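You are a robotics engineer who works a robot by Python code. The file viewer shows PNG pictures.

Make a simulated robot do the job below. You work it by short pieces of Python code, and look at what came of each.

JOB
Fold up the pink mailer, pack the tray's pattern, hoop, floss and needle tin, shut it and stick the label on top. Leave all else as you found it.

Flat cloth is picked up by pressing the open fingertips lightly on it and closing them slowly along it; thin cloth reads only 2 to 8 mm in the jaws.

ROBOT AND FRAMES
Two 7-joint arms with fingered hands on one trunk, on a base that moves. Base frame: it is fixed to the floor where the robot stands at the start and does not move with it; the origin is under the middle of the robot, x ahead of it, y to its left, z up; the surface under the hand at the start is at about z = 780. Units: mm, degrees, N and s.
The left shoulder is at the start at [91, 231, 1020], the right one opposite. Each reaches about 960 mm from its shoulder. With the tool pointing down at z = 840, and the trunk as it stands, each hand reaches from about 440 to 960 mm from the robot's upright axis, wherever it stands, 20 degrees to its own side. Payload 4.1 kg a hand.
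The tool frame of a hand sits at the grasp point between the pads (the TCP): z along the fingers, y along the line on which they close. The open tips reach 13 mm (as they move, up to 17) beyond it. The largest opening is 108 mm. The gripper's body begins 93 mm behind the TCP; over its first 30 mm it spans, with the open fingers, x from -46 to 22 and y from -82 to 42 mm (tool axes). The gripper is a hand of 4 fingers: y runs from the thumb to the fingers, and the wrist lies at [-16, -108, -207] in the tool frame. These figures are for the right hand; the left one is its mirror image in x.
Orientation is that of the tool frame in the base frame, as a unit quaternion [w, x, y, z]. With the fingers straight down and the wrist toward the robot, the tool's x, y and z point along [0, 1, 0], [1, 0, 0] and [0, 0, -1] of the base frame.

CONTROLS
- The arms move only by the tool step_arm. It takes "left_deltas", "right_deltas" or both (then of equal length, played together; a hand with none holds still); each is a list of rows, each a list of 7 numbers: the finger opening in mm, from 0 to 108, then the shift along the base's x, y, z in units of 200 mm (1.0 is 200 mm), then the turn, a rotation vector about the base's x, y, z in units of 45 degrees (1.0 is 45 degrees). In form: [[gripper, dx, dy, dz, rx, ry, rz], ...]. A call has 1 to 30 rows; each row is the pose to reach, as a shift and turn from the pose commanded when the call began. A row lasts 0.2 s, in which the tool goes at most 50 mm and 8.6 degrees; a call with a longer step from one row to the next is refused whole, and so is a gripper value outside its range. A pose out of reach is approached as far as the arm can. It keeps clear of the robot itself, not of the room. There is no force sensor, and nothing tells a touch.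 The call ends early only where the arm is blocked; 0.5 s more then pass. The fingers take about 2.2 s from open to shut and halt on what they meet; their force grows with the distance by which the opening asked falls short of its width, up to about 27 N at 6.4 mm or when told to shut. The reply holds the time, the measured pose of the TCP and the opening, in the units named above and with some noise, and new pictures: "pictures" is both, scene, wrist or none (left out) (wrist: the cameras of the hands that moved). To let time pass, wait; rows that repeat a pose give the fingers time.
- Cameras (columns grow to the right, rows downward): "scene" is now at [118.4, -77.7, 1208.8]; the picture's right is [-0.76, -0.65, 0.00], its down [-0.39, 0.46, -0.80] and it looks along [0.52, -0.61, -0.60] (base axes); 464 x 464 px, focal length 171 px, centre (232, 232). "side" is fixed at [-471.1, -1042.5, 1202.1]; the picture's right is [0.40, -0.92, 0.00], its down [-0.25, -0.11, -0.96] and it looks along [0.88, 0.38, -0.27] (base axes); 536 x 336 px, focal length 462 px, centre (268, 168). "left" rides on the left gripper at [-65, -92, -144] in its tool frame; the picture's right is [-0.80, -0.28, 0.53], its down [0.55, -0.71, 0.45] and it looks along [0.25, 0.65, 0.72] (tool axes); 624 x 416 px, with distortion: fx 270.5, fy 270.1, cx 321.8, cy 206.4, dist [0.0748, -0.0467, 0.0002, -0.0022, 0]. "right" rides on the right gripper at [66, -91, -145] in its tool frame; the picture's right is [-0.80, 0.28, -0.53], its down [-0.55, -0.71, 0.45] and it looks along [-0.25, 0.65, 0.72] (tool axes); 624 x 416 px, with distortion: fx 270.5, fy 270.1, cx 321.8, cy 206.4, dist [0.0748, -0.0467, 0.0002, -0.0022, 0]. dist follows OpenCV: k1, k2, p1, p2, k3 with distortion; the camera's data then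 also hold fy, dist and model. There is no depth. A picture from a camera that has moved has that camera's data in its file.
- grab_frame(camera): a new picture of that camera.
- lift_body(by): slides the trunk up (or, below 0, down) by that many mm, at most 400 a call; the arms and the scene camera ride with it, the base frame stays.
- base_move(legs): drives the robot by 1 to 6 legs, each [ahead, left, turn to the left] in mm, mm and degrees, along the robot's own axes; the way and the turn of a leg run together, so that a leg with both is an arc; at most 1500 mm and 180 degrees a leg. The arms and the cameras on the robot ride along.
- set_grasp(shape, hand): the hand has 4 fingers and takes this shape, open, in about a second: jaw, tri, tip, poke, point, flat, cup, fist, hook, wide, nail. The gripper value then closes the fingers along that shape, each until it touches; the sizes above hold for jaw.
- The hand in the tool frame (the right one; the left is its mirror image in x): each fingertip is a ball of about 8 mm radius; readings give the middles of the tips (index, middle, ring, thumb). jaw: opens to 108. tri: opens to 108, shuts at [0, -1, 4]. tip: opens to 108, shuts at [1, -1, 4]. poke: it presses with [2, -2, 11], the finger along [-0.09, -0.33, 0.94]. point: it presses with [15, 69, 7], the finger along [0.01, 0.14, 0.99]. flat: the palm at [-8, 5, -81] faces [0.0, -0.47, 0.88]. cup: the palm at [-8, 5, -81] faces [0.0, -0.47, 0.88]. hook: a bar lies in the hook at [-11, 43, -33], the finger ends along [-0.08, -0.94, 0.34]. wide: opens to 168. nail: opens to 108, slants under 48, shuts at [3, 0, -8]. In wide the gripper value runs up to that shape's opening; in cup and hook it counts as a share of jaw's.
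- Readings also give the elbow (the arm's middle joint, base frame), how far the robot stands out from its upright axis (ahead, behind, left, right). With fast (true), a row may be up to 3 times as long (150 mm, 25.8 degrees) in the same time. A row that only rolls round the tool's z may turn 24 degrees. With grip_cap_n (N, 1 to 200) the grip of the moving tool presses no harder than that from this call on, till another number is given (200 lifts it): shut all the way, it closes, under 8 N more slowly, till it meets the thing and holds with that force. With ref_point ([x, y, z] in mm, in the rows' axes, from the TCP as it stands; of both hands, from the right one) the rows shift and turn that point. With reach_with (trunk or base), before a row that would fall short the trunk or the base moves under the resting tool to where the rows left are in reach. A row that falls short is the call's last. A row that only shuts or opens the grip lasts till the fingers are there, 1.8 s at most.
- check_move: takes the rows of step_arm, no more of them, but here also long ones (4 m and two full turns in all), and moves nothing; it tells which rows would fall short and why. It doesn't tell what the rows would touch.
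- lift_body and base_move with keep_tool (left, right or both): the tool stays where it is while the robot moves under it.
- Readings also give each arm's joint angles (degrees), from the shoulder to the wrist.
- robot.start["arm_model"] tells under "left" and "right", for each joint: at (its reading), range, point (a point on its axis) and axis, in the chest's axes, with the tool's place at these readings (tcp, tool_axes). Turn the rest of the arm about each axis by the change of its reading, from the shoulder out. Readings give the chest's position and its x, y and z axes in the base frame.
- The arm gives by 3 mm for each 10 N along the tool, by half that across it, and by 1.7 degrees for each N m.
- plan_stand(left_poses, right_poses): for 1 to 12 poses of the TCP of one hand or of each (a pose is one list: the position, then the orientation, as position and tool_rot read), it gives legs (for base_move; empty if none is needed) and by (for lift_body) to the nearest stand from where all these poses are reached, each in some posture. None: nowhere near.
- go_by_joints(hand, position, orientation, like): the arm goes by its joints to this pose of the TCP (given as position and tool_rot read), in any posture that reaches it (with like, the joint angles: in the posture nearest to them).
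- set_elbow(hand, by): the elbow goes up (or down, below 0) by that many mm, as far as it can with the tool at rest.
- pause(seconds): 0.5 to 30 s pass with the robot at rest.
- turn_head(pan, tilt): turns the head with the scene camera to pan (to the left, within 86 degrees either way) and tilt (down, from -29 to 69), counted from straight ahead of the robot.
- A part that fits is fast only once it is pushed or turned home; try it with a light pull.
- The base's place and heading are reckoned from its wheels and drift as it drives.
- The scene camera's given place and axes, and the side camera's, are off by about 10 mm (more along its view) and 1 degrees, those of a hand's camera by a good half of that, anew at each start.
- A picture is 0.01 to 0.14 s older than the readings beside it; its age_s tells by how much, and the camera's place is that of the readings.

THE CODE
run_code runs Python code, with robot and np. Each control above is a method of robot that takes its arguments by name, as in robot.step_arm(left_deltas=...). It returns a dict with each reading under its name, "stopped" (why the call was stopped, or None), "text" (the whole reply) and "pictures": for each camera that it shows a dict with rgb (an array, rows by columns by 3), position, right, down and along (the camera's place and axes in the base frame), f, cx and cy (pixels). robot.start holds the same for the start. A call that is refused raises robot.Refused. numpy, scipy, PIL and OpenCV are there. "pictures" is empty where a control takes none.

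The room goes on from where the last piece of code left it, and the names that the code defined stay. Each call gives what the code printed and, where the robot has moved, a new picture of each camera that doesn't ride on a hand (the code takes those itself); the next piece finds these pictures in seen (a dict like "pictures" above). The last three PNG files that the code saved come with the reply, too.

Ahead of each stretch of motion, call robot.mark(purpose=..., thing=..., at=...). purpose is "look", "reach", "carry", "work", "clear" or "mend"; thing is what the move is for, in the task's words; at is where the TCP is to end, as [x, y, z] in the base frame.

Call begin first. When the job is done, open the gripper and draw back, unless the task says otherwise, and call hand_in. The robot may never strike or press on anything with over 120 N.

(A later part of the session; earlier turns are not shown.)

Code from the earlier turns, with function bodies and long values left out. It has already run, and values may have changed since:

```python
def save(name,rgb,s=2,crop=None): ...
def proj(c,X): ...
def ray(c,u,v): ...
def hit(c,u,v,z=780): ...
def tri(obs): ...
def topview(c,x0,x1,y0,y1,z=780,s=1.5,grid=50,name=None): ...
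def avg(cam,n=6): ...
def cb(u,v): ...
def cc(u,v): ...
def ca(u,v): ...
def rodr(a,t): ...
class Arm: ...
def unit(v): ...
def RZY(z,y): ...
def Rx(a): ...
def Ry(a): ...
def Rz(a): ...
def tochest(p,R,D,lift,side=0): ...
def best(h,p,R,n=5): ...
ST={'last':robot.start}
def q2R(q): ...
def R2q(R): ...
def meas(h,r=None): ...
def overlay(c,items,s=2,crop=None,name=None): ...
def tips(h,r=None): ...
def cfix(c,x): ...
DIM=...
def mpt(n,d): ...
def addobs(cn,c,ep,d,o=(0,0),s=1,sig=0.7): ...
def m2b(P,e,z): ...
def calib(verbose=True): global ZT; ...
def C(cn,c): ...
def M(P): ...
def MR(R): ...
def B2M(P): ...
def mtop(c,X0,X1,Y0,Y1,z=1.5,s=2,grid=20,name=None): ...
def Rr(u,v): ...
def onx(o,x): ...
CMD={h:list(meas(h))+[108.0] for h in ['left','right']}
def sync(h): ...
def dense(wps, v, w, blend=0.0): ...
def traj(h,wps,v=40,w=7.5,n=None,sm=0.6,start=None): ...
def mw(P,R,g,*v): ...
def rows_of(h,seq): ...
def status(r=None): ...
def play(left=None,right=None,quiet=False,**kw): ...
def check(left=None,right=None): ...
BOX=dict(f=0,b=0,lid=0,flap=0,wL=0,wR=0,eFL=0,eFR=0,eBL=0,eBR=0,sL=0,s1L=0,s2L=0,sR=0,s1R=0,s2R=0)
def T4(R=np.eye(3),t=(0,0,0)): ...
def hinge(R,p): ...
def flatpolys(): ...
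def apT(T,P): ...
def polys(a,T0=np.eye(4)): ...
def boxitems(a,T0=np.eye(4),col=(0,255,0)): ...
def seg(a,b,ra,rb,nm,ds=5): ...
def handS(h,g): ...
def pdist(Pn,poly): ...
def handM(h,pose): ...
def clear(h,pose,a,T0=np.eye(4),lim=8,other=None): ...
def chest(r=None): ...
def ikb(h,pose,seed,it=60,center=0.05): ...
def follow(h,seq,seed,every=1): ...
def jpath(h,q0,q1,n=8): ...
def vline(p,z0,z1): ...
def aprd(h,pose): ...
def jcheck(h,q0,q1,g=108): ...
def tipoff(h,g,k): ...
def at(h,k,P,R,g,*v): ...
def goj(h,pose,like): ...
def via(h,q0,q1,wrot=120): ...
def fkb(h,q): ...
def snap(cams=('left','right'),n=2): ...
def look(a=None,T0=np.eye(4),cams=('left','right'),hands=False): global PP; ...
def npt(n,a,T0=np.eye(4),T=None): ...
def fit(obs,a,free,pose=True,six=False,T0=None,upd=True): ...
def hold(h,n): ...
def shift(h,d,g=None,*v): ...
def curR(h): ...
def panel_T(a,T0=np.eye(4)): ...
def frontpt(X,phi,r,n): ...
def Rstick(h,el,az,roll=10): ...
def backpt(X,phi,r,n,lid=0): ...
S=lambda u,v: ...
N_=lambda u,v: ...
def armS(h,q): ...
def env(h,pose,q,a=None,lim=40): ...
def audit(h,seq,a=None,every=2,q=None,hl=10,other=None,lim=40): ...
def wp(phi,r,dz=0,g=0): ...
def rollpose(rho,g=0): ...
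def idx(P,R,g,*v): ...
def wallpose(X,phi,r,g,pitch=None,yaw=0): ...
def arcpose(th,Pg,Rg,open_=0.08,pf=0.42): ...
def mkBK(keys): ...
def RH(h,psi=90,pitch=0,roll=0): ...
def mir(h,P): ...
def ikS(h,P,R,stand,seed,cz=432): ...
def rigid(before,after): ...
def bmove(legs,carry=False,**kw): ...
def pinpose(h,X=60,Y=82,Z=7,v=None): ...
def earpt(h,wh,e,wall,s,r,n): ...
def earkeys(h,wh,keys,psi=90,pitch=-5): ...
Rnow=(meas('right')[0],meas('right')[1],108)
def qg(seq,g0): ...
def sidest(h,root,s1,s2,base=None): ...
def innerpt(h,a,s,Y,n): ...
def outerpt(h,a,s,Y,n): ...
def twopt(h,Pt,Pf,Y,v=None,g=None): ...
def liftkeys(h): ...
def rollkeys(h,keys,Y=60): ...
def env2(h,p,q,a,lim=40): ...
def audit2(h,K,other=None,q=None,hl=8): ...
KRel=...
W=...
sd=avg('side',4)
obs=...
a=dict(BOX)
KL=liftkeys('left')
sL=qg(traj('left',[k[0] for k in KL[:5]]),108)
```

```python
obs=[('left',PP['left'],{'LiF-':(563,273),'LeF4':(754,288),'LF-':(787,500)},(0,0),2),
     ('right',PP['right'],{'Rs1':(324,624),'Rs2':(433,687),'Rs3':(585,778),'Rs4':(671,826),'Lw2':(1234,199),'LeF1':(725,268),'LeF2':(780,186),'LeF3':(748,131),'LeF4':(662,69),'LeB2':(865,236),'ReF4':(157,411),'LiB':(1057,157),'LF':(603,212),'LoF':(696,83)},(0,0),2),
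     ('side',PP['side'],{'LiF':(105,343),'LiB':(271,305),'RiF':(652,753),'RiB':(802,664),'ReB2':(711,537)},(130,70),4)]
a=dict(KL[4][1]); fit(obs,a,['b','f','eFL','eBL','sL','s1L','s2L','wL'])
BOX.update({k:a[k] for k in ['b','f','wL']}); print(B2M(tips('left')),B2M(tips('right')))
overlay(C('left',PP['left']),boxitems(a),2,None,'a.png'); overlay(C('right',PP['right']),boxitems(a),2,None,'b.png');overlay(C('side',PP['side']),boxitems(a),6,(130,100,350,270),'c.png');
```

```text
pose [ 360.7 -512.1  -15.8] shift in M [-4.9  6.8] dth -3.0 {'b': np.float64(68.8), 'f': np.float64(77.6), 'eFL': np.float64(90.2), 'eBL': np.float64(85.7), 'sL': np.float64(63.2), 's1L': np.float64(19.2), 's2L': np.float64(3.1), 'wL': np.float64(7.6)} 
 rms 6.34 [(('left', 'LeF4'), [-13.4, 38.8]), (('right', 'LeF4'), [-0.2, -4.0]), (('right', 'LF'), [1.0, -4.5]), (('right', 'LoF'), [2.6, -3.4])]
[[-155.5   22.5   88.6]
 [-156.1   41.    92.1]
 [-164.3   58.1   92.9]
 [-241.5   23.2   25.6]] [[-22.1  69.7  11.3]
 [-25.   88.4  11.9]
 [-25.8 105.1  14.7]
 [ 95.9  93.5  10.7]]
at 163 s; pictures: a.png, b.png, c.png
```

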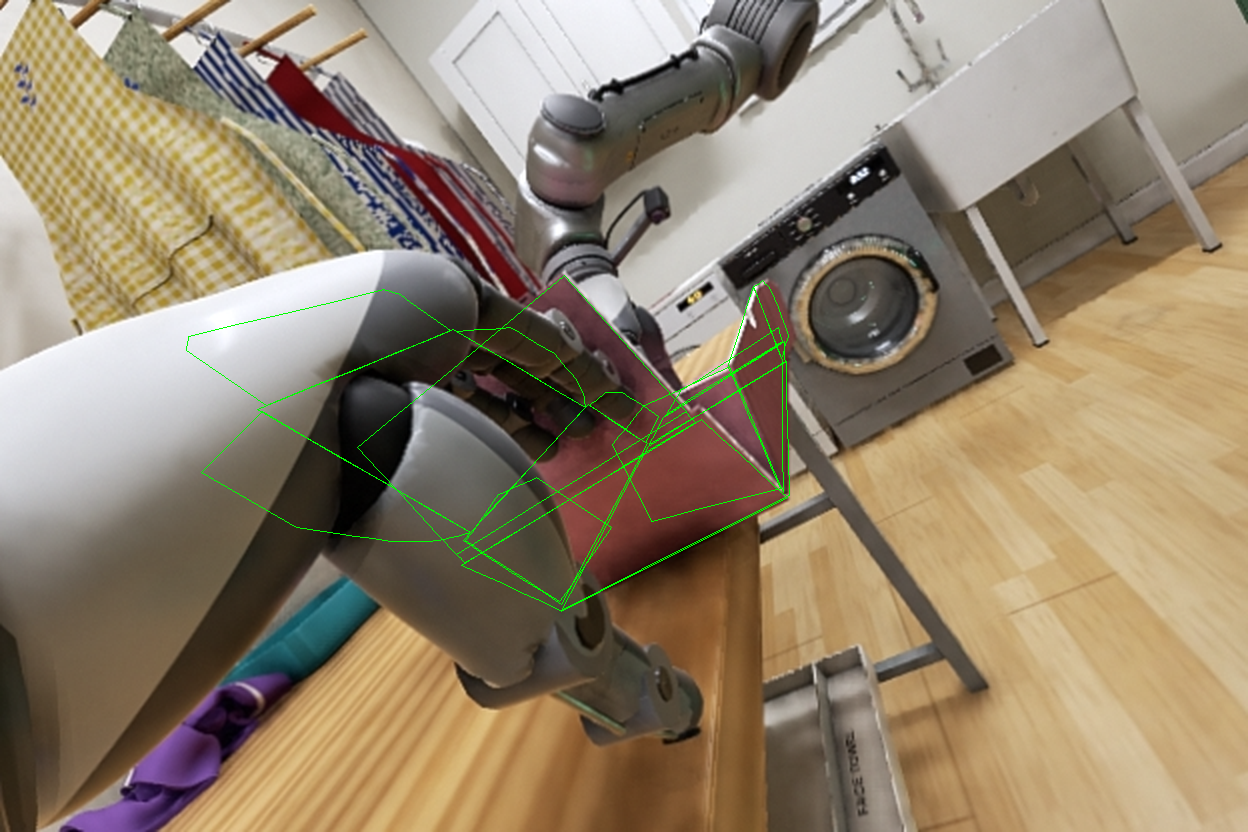

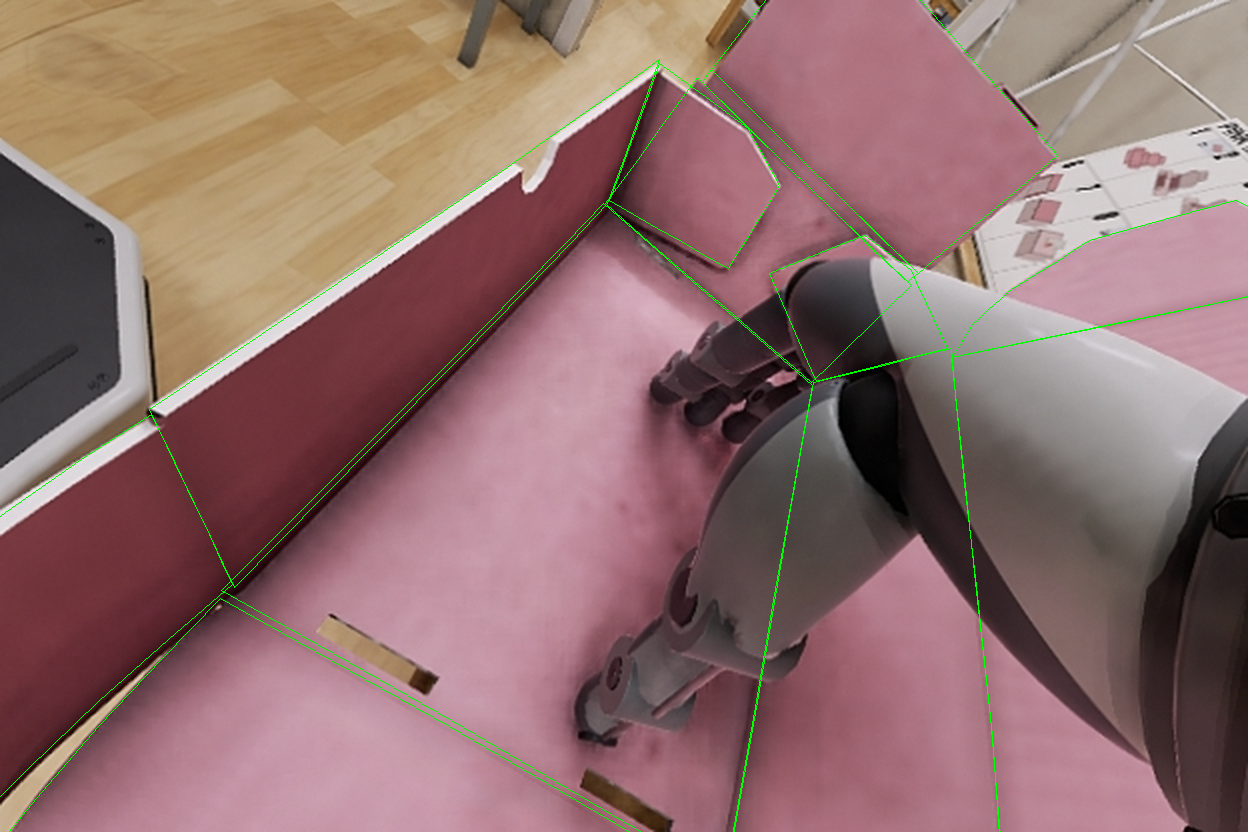

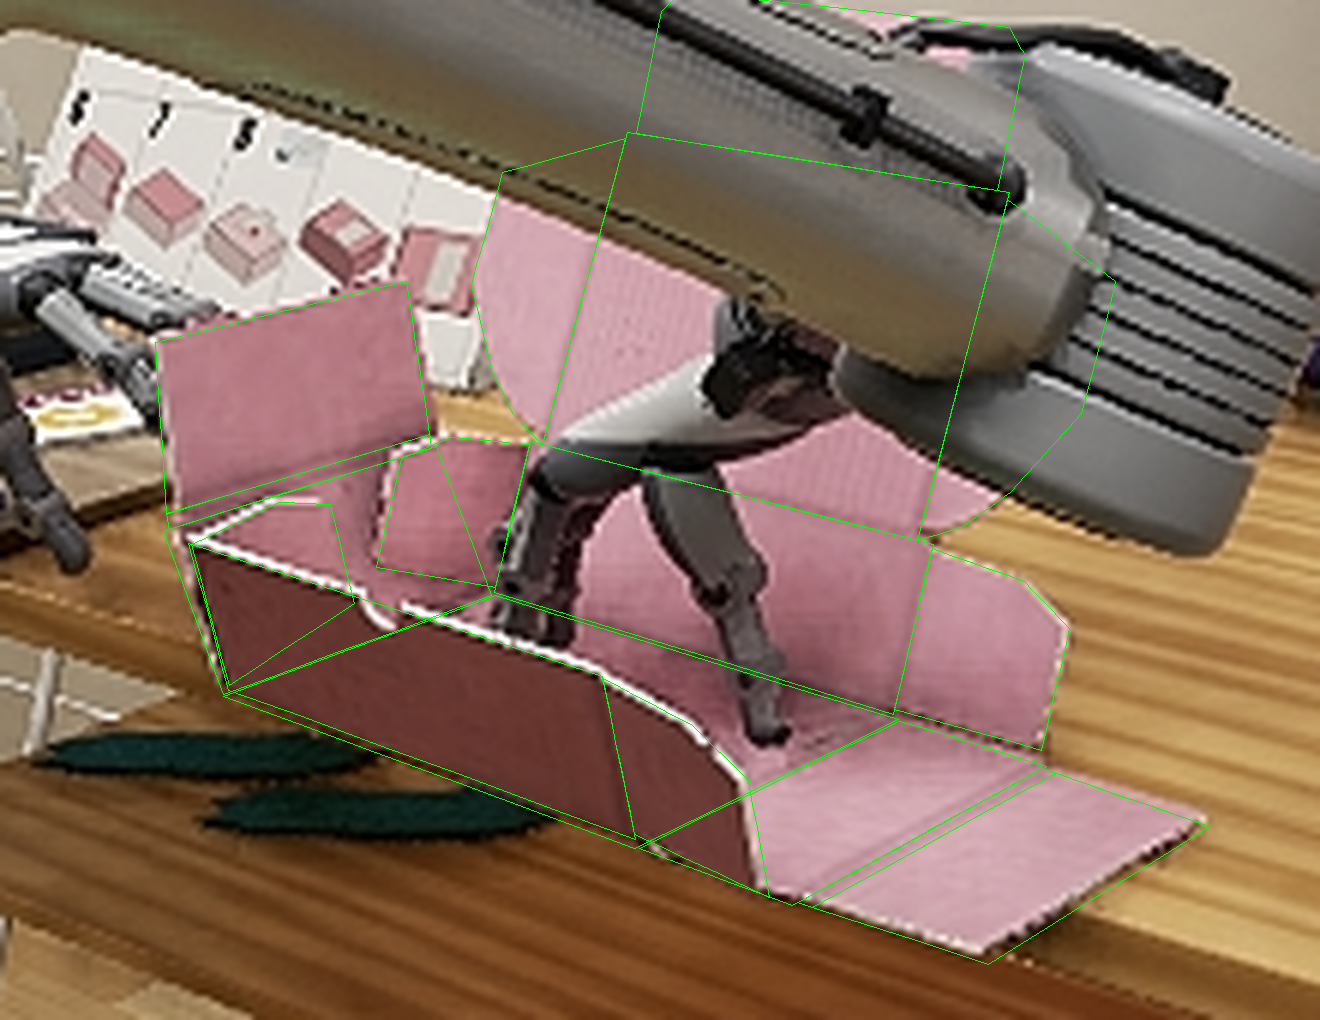

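```python
BOX.update(eFL=90,eBL=85.5)
K=[]
for root,s1,s2,s,Y,psi,pit,g,v in [(78,13,12,28,44,87,39,84,16),(88,17,16,30,47,90,42,74,14),(90,28,27,38,50,90,42,62,12)]:
    a=sidest('left',root,s1,s2); K.append((at('left','middle',innerpt('left',a,s,Y,7),RH('left',psi,pit),g,v),a))
K+=rollkeys('left',[(89,38,38,44,50,9)],Y=41)
audit2('left',K,Rnow)
sL=qg(traj('left',[k[0] for k in K]),CMD['left'][2]); print([round(s[2]) for s in sL])
robot.mark(purpose='work',thing='pink mailer: roll the left inner wall over',at=list(map(float,sL[-1][0])))
play(left=sL)
look(K[-1][1],cams=('left','right','side'),hands=True); print(ST['last']['left_fingertips'],B2M(tips('left')))
```

```text
pitch 42 g 53
[-172.   32.   78.] 84 [25, 39, -17, 92, 115, -71, -70]  {} {'s2L/index': -1.4, 's2L/middle': -1.0, 's2L/ring': 3.3}
[-144.   37.   81.] 74 [26, 34, -15, 89, 114, -75, -71]  {} {'s2L/index': -0.9, 's2L/middle': -1.0, 's2L/ring': 2.9}
[-118.   40.   83.] 62 [27, 32, -16, 91, 111, -74, -69]  {} {'s2L/index': -1.3, 's2L/middle': -1.0, 's2L/ring': 2.9}
[-101.   41.   77.] 53 [27, 29, -16, 90, 109, -74, -68]  {} {'eFL/thumb': 3.8, 'sL/thumb': -0.0, 's2L/index': -0.5, 's2L/middle': -0.0, 's2L/ring': 3.5}
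[92, 87, 83, 79, 74, 69, 64, 59, 53, 53]
left M [-100.8   41.5   78.5] err [0.5 0.5 1.1] rot 0.3 gap 52.9 q [29, 36, -24, 91, 117, -67, -71] elb [-435. -267.  171.]
right M [38.  82.5 14.2] err [0.9 1.6 7.2] rot 0.9 gap 103.3 q [52, 37, -60, 91, 88, -57, -41] elb [ 393. -139.  268.]
[[-8.1, 35.2, 3.5], [9.5, 31.4, 4.4], [26.4, 35.2, 0.9], [3.6, -35.1, 3.1]] [[ -72.4   33.6   99.6]
 [ -74.6   51.2   96.3]
 [ -74.2   68.1  101.4]
 [-124.7   45.    52.6]]
at 166 s; pictures: scene, side, a.png, b.png, c.png
```

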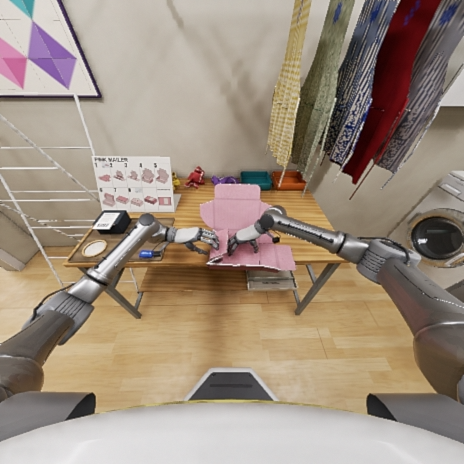

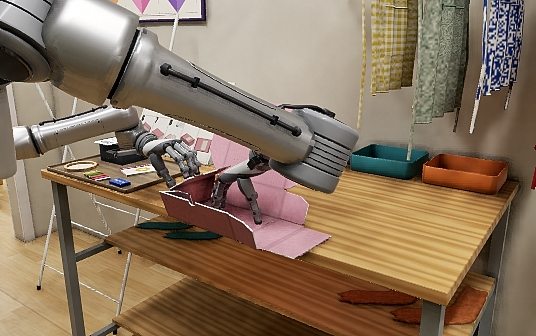

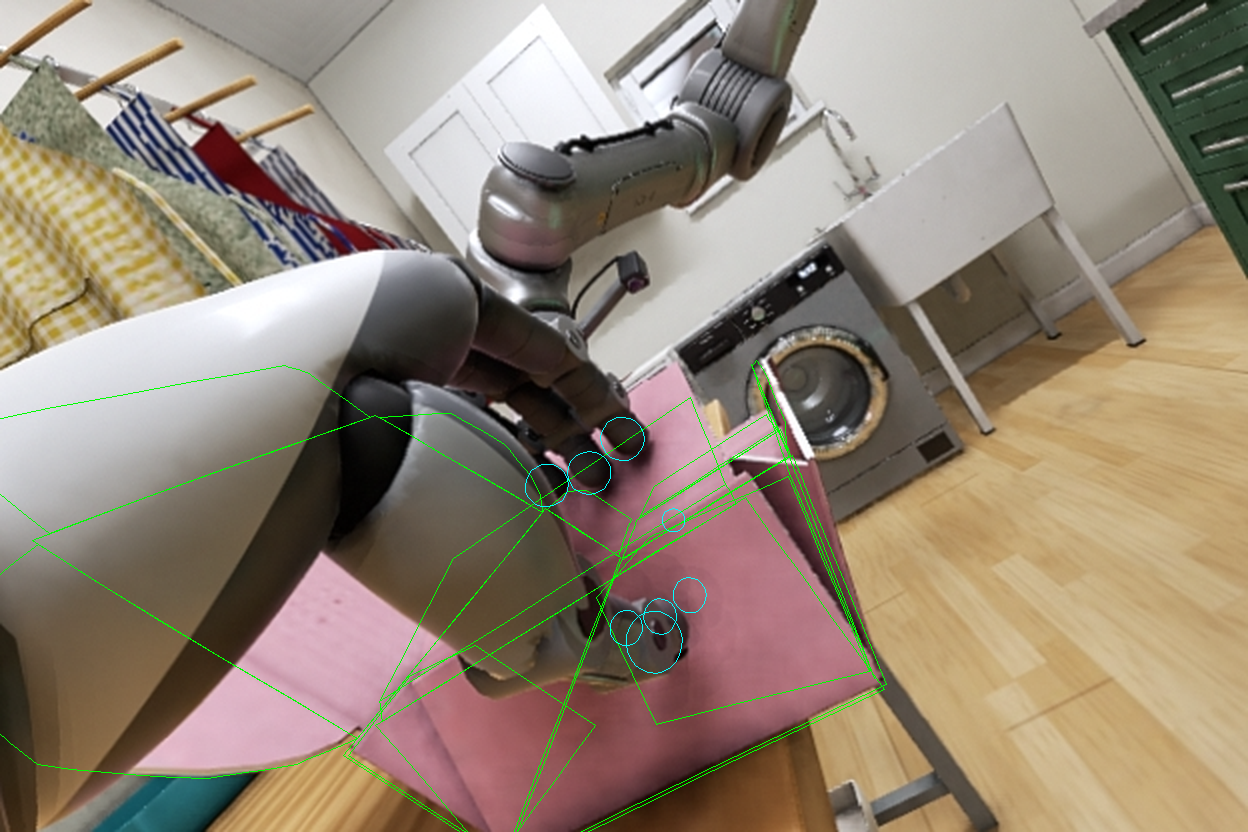

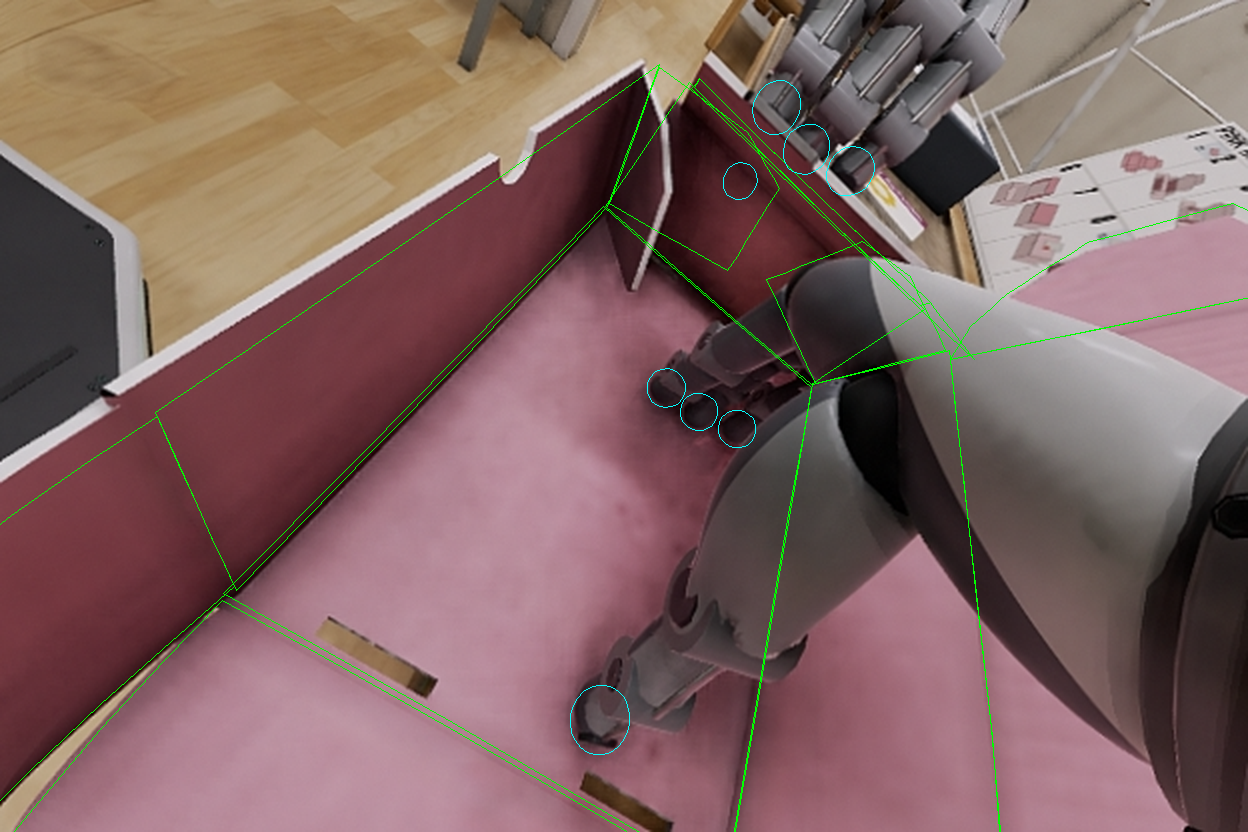

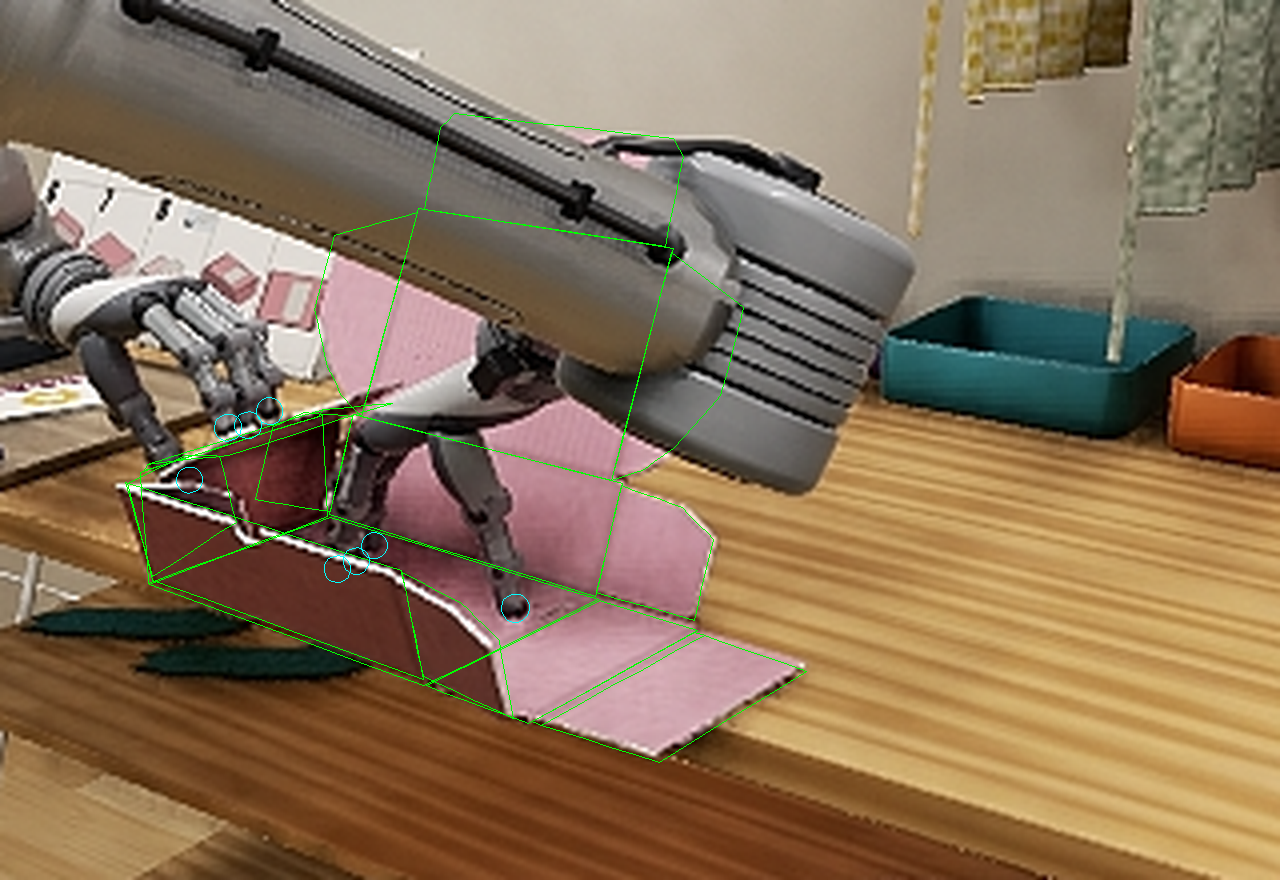

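```python
obs=[('left',PP['left'],{'LiF-':(679,360),'LeF4':(808,462),'LF-':(882,683),'LoF-':(748,476),'LoB-':(410,688)},(0,0),2),
     ('right',PP['right'],{'Rs1':(324,627),'Rs2':(432,689),'Rs3':(585,781),'Rs4':(671,829),'LeF1':(633,290),'LeF2':(668,190),'LeF3':(664,130),'LeF4':(641,66),'ReF4':(112,389),'LiF':(703,64),'LF':(603,214),'LoF':(674,101)},(0,0),2),
     ('side',PP['side'],{'LiB':(402,384),'RiF':(654,755),'RiB':(803,665),'ReB2':(714,539)},(130,70),4)]
a=dict(K[-1][1]); a.update(eFL=130,sL=97); fit(obs,a,['f','eFL','sL','s1L','s2L','b'])
AL=a; print(B2M(tips('left')),B2M(tips('right')))
overlay(C('left',PP['left']),boxitems(a),2,None,'a.png'); 
sc=avg('scene',4); overlay(C('scene',sc),[],14,(185,215,255,280),'b.png'); sd=avg('side',4); overlay(C('side',sd),[],14,(150,150,240,225),'c.png');
```

```text
pose [ 360.2 -512.5  -15.8] shift in M [ 0.5 -0.4] dth 0.0 {'f': np.float64(72.4), 'eFL': np.float64(147.7), 'sL': np.float64(104.4), 's1L': np.float64(28.3), 's2L': np.float64(19.2), 'b': np.float64(67.4)} 
 rms 1.78 [(('left', 'LiF-'), [-1.6, 3.1]), (('left', 'LF-'), [2.6, 1.3]), (('left', 'LoF-'), [-2.6, 1.2]), (('right', 'LeF3'), [0.1, -5.3]), (('right', 'LeF4'), [2.7, -4.5]), (('right', 'ReF4'), [0.1, 3.1]), (('right', 'LF'), [0.4, -4.0])]
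[[ -72.9   34.    99.6]
 [ -75.1   51.6   96.3]
 [ -74.7   68.5  101.4]
 [-125.3   45.4   52.6]] [[-22.4  69.8  11.8]
 [-24.6  87.8  11. ]
 [-26.1 105.2  15.3]
 [ 97.   93.8  10.4]]
at 166 s; pictures: a.png, b.png, c.png
```

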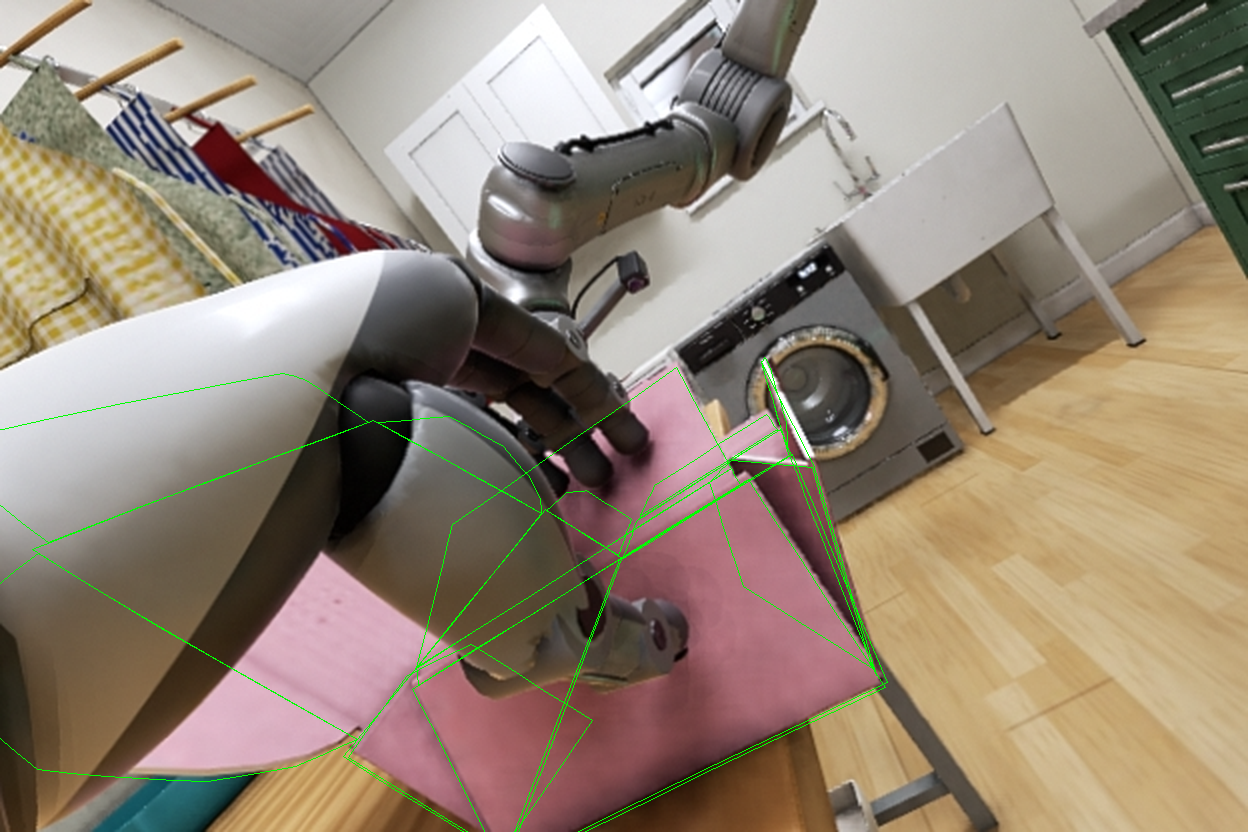

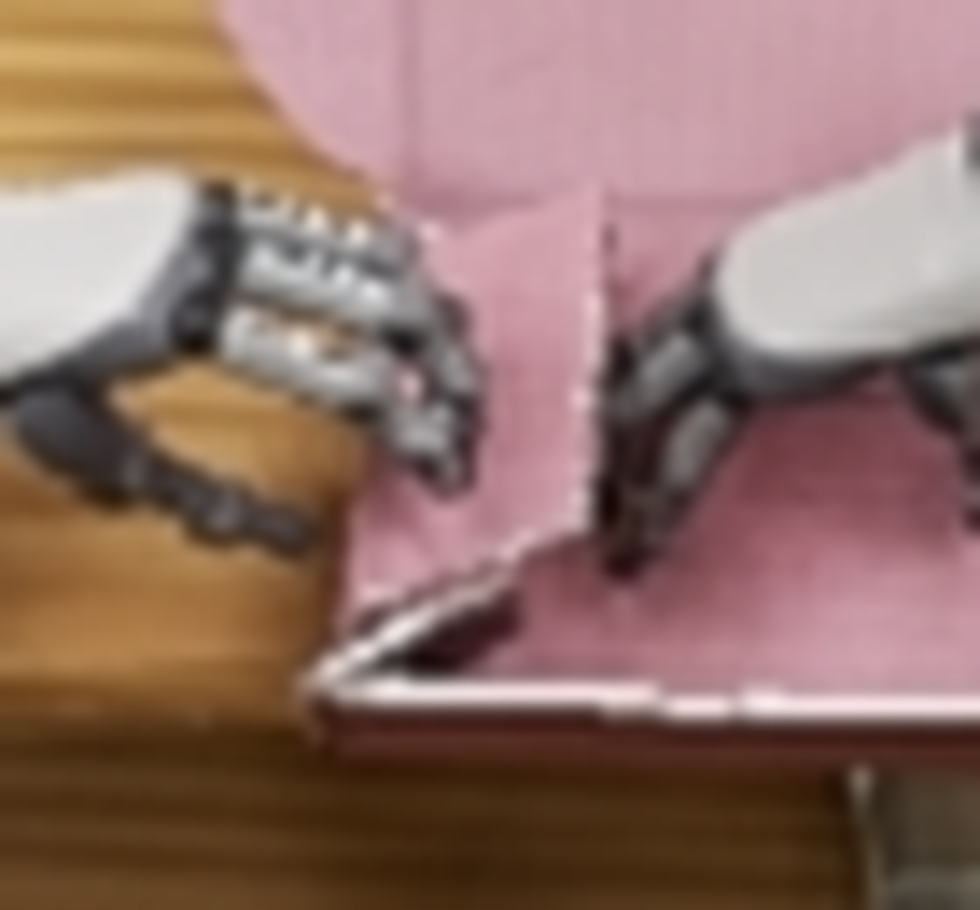

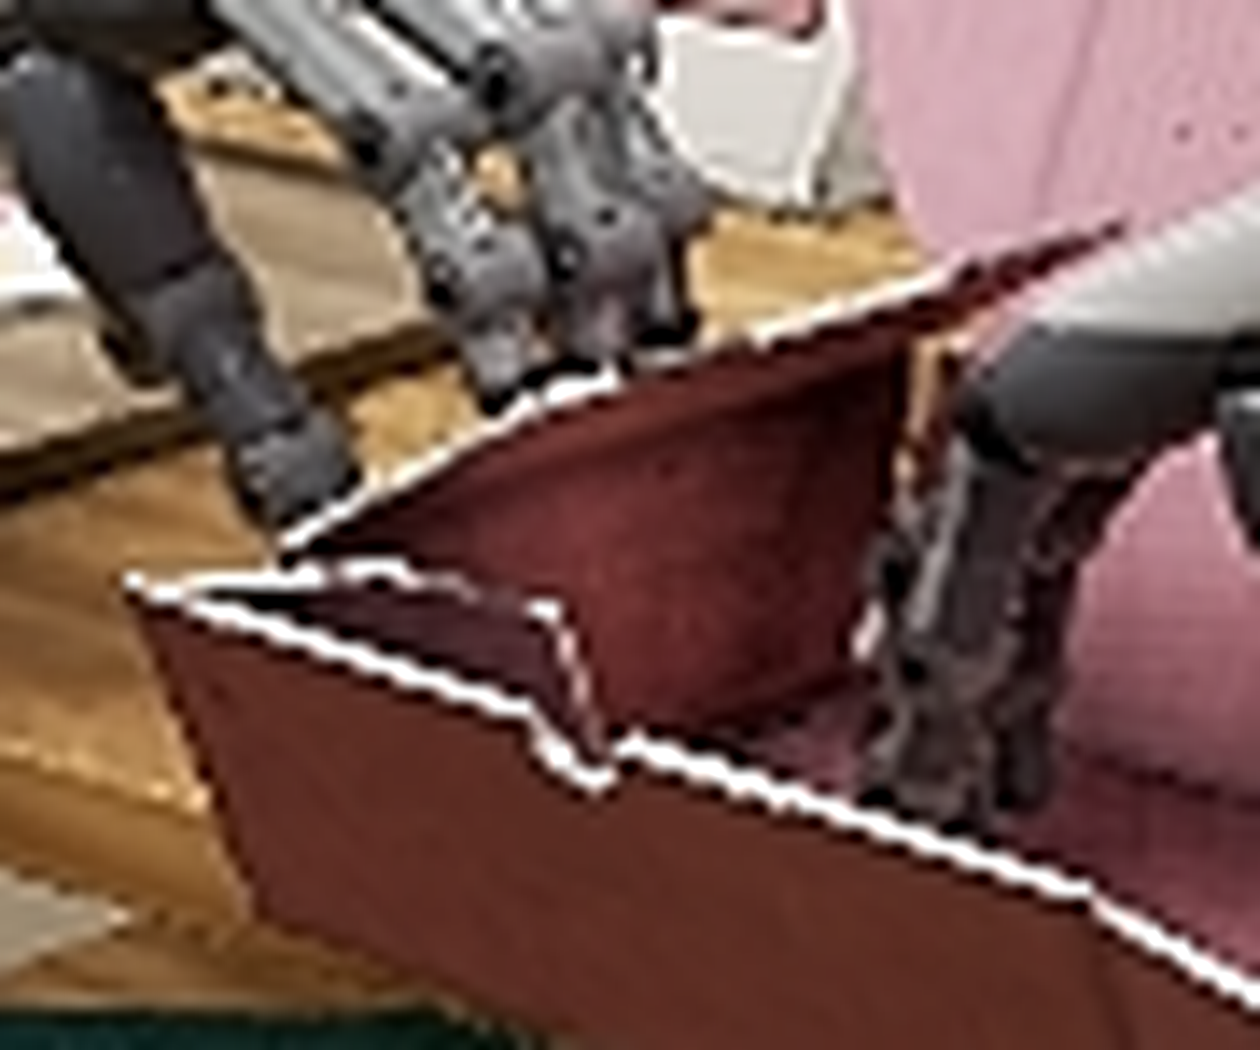

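```python
def rollkeys(h,keys,Y=41):
    K=[]
    for root,s1,s2,s,zt,nt,v in keys:
        a=sidest(h,root,s1,s2); p,pit=twopt(h,outerpt(h,a,zt,0,nt),innerpt(h,a,s,0,8),Y,v); K.append((p,a)); print('   pitch',round(pit),'g',round(p[2]))
    return K
BOX.update(f=77,b=68,eFL=90,eBL=86)
K=[]; g=CMD['left'][2]
for root,s1,s2,s,gg,v in [(90,17,16,31,g,14),(75,9,8,36,g,16),(73,8,7,56,60,14),(80,14,14,54,70,16)]:
    a=sidest('left',root,s1,s2); K.append((at('left','middle',innerpt('left',a,s,51,8.5),RH('left',90,42),gg,v),a))
K+=rollkeys('left',[(82,22,22,51,50,20,14),(83,31,31,48,50,13,10)])
audit2('left',K,Rnow)
sL=qg(traj('left',[k[0] for k in K]),CMD['left'][2]); print([round(s[2]) for s in sL])
robot.mark(purpose='mend',thing='pink mailer: reseat on the left inner wall',at=list(map(float,sL[-1][0])))
play(left=sL)
look(K[-1][1],cams=('left','right','side'),hands=True); print(ST['last']['left_fingertips'],B2M(tips('left')))
```

```text
pitch 62 g 71
   pitch 53 g 63
[-133.   41.   90.] 53 [28, 36, -18, 90, 116, -73, -70]  {} {'s2L/index': 0.5, 's2L/middle': 0.5, 's2L/ring': 4.4}
[-171.   41.   93.] 53 [27, 36, -13, 88, 116, -78, -71]  {} {'s2L/index': 0.9, 's2L/middle': 0.5, 's2L/ring': 3.5}
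[-179.   41.  109.] 60 [27, 36, -11, 89, 116, -80, -69]  {} {'s2L/index': 1.0, 's2L/middle': 0.5, 's2L/ring': 3.3}
[-154.   41.  106.] 70 [27, 34, -12, 91, 114, -78, -68]  {} {'s2L/index': 0.8, 's2L/middle': 0.5, 's2L/ring': 4.1}
[-125.   41.   88.] 71 [25, 23, -3, 77, 122, -85, -80]  {'table/wr': 39, 'tray/wr': 17} {'s2L/index': -0.3, 's2L/middle': -0.0, 's2L/ring': 3.9}
[-114.   41.   83.] 63 [25, 24, -7, 83, 115, -81, -75]  {} {'sL/thumb': 5.0, 's2L/index': -0.4, 's2L/middle': -0.0, 's2L/ring': 3.7}
[53, 53, 53, 53, 53, 53, 53, 67, 67, 70, 70, 63, 63]
left M [-113.9   40.5   84. ] err [ 0.5 -0.5  0.9] rot 0.3 gap 57.4 q [27, 32, -17, 84, 126, -73, -80] elb [-422. -278.  153.]
right M [37.4 82.8 13.8] err [0.9 1.5 6.8] rot 0.7 gap 102.9 q [53, 37, -60, 91, 88, -57, -41] elb [ 391. -134.  269.]
[[-9.4, 39.0, 5.2], [9.6, 38.2, 3.7], [27.1, 39.7, -0.1], [3.3, -36.0, 3.6]] [[ -86.5   31.2  112.3]
 [ -88.2   50.2  112.4]
 [ -90.4   67.7  115.8]
 [-132.5   43.6   52.9]]
at 169 s; pictures: scene, side, a.png, b.png, c.png
```

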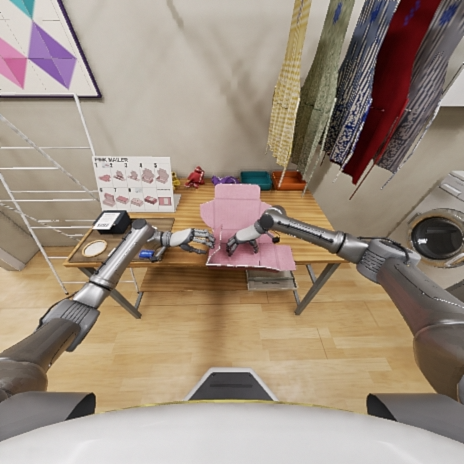

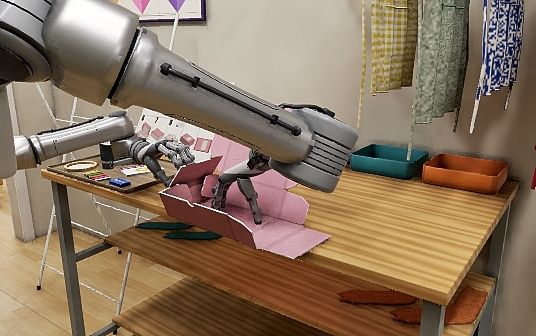

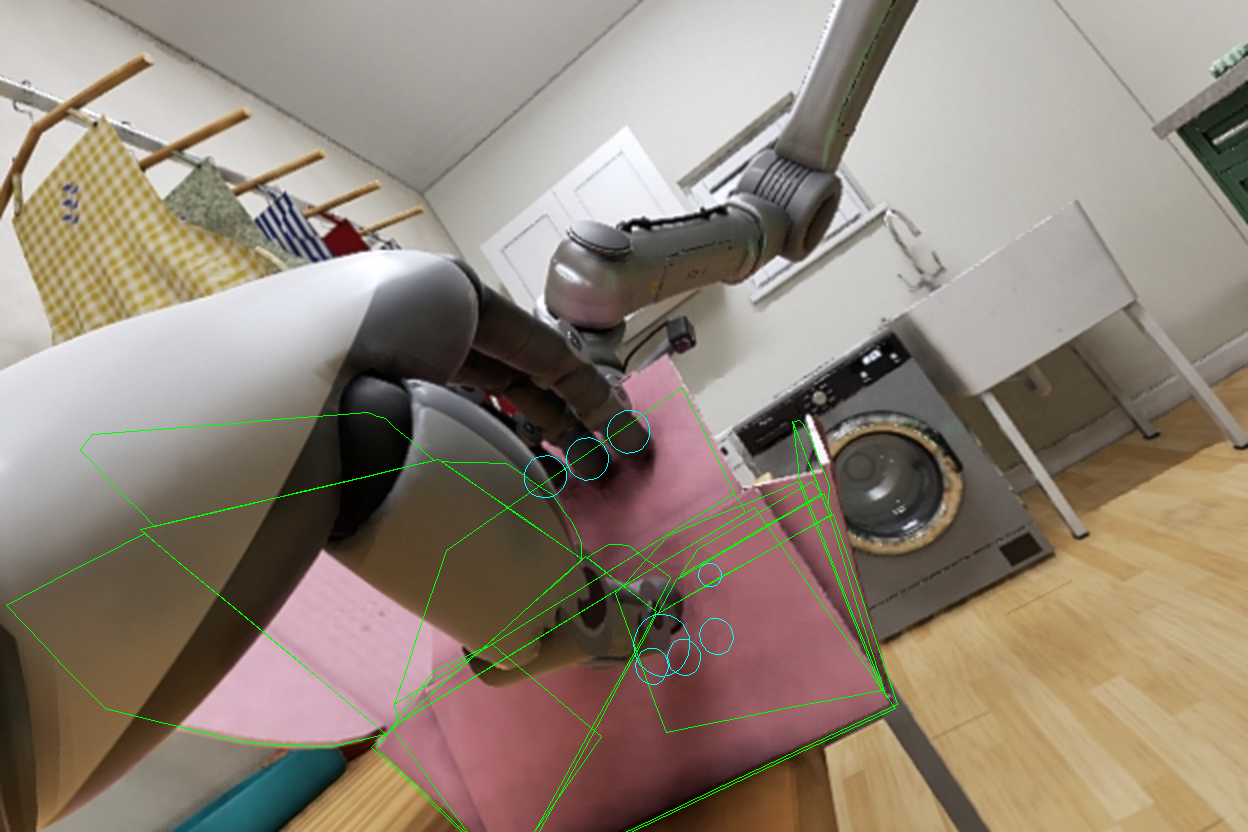

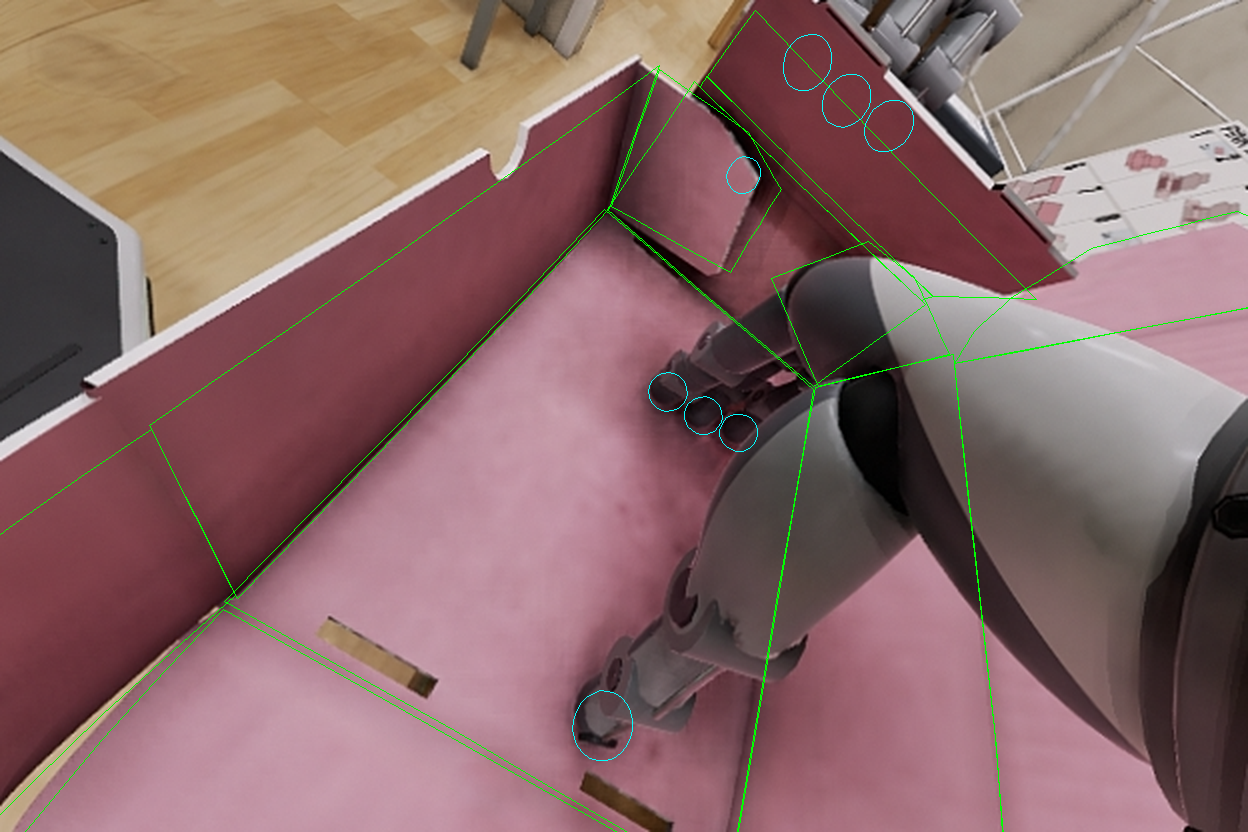

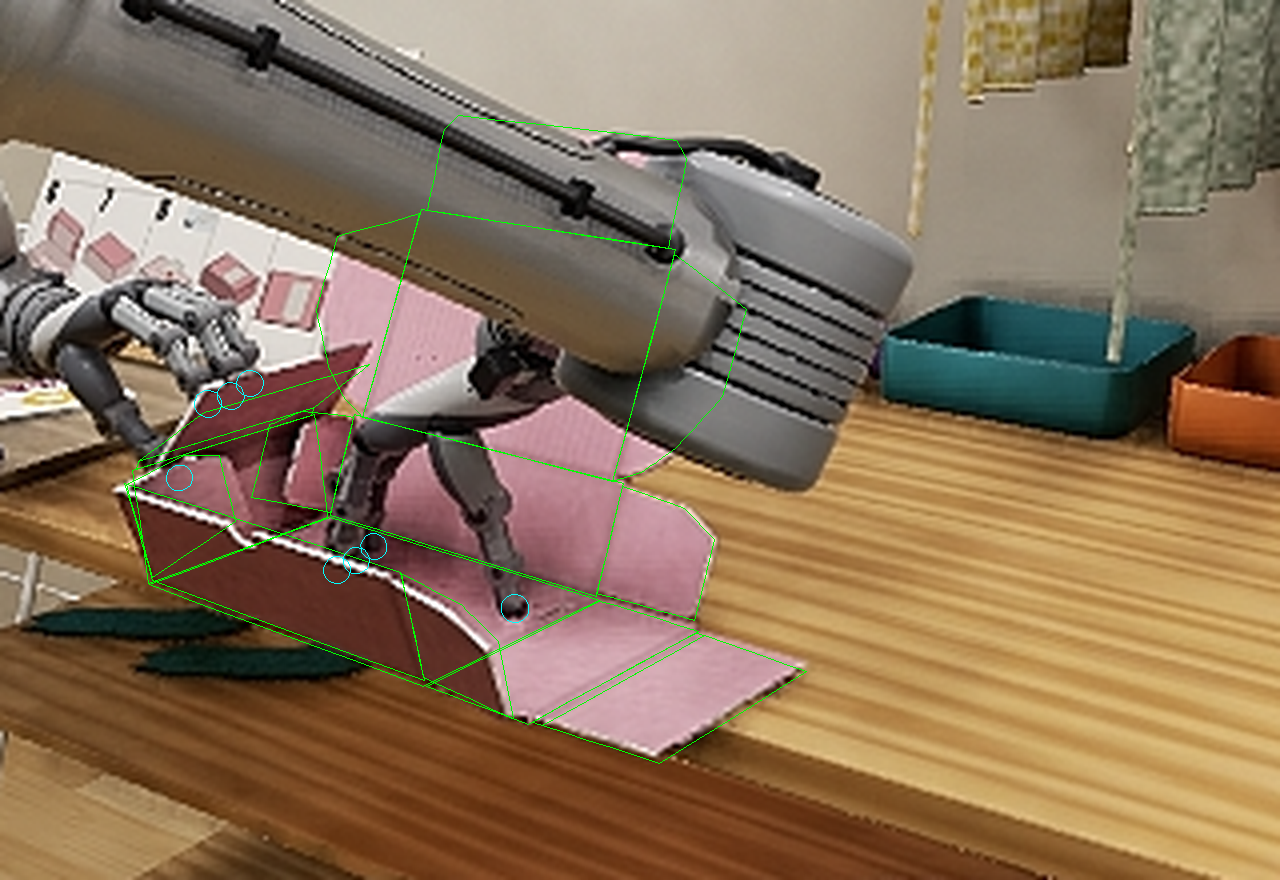

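```python
obs=[('left',PP['left'],{'LiF-':(666,355),'LeF4':(826,465),'LF-':(892,700),'LoF-':(756,488)},(0,0),2),
     ('right',PP['right'],{'Rs1':(324,627),'Rs2':(432,689),'Rs3':(585,781),'Rs4':(671,829),'LeF1':(713,275),'LeF2':(758,183),'LeF4':(638,60),'ReF4':(88,383),'LF':(603,214),'Lw2':(1235,222)},(0,0),2),
     ('side',PP['side'],{'LiB':(371,342),'LiF':(201,390),'RiF':(654,755),'RiB':(803,665),'ReB2':(714,540),'LeB1':(285,500),'LeB2':(297,443),'LeF4':(118,490)},(130,70),4)]
a=dict(K[-1][1]); a.update(eFL=92,sL=90,s1L=20,s2L=20,f=70); fit(obs,a,['f','eFL','eBL','sL','s1L','s2L','b','lid'])
AL=a; T=panel_T(a)['s2L']
for t in B2M(tips('left'))[:3]: print((np.linalg.inv(T)@np.r_[t,1])[:3]+[DIM['so']+5,0,0])
overlay(C('left',PP['left']),boxitems(a),2,None,'a.png'); overlay(C('right',PP['right']),boxitems(a),2,None,'b.png')
sd=avg('side',4); overlay(C('side',sd),[],14,(150,150,240,225),'c.png');
```

```text
pose [ 359.1 -511.3  -16. ] shift in M [-0.8 -1.4] dth -0.2 {'f': np.float64(69.6), 'eFL': np.float64(110.4), 'eBL': np.float64(107.9), 'sL': np.float64(99.9), 's1L': np.float64(-28.4), 's2L': np.float64(56.5), 'b': np.float64(68.9), 'lid': np.float64(-8.0)} 
 rms 1.66 [(('left', 'LeF4'), [2.5, 2.4]), (('left', 'LF-'), [5.1, 4.0]), (('right', 'LeF2'), [-1.9, -2.9]), (('right', 'LeF4'), [1.1, -2.9]), (('right', 'LF'), [1.1, -3.8])]
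[-39.6  32.4  -7. ]
[-38.6  51.4  -8.5]
[-39.9  68.9 -12.4]
at 169 s; pictures: a.png, b.png, c.png
```

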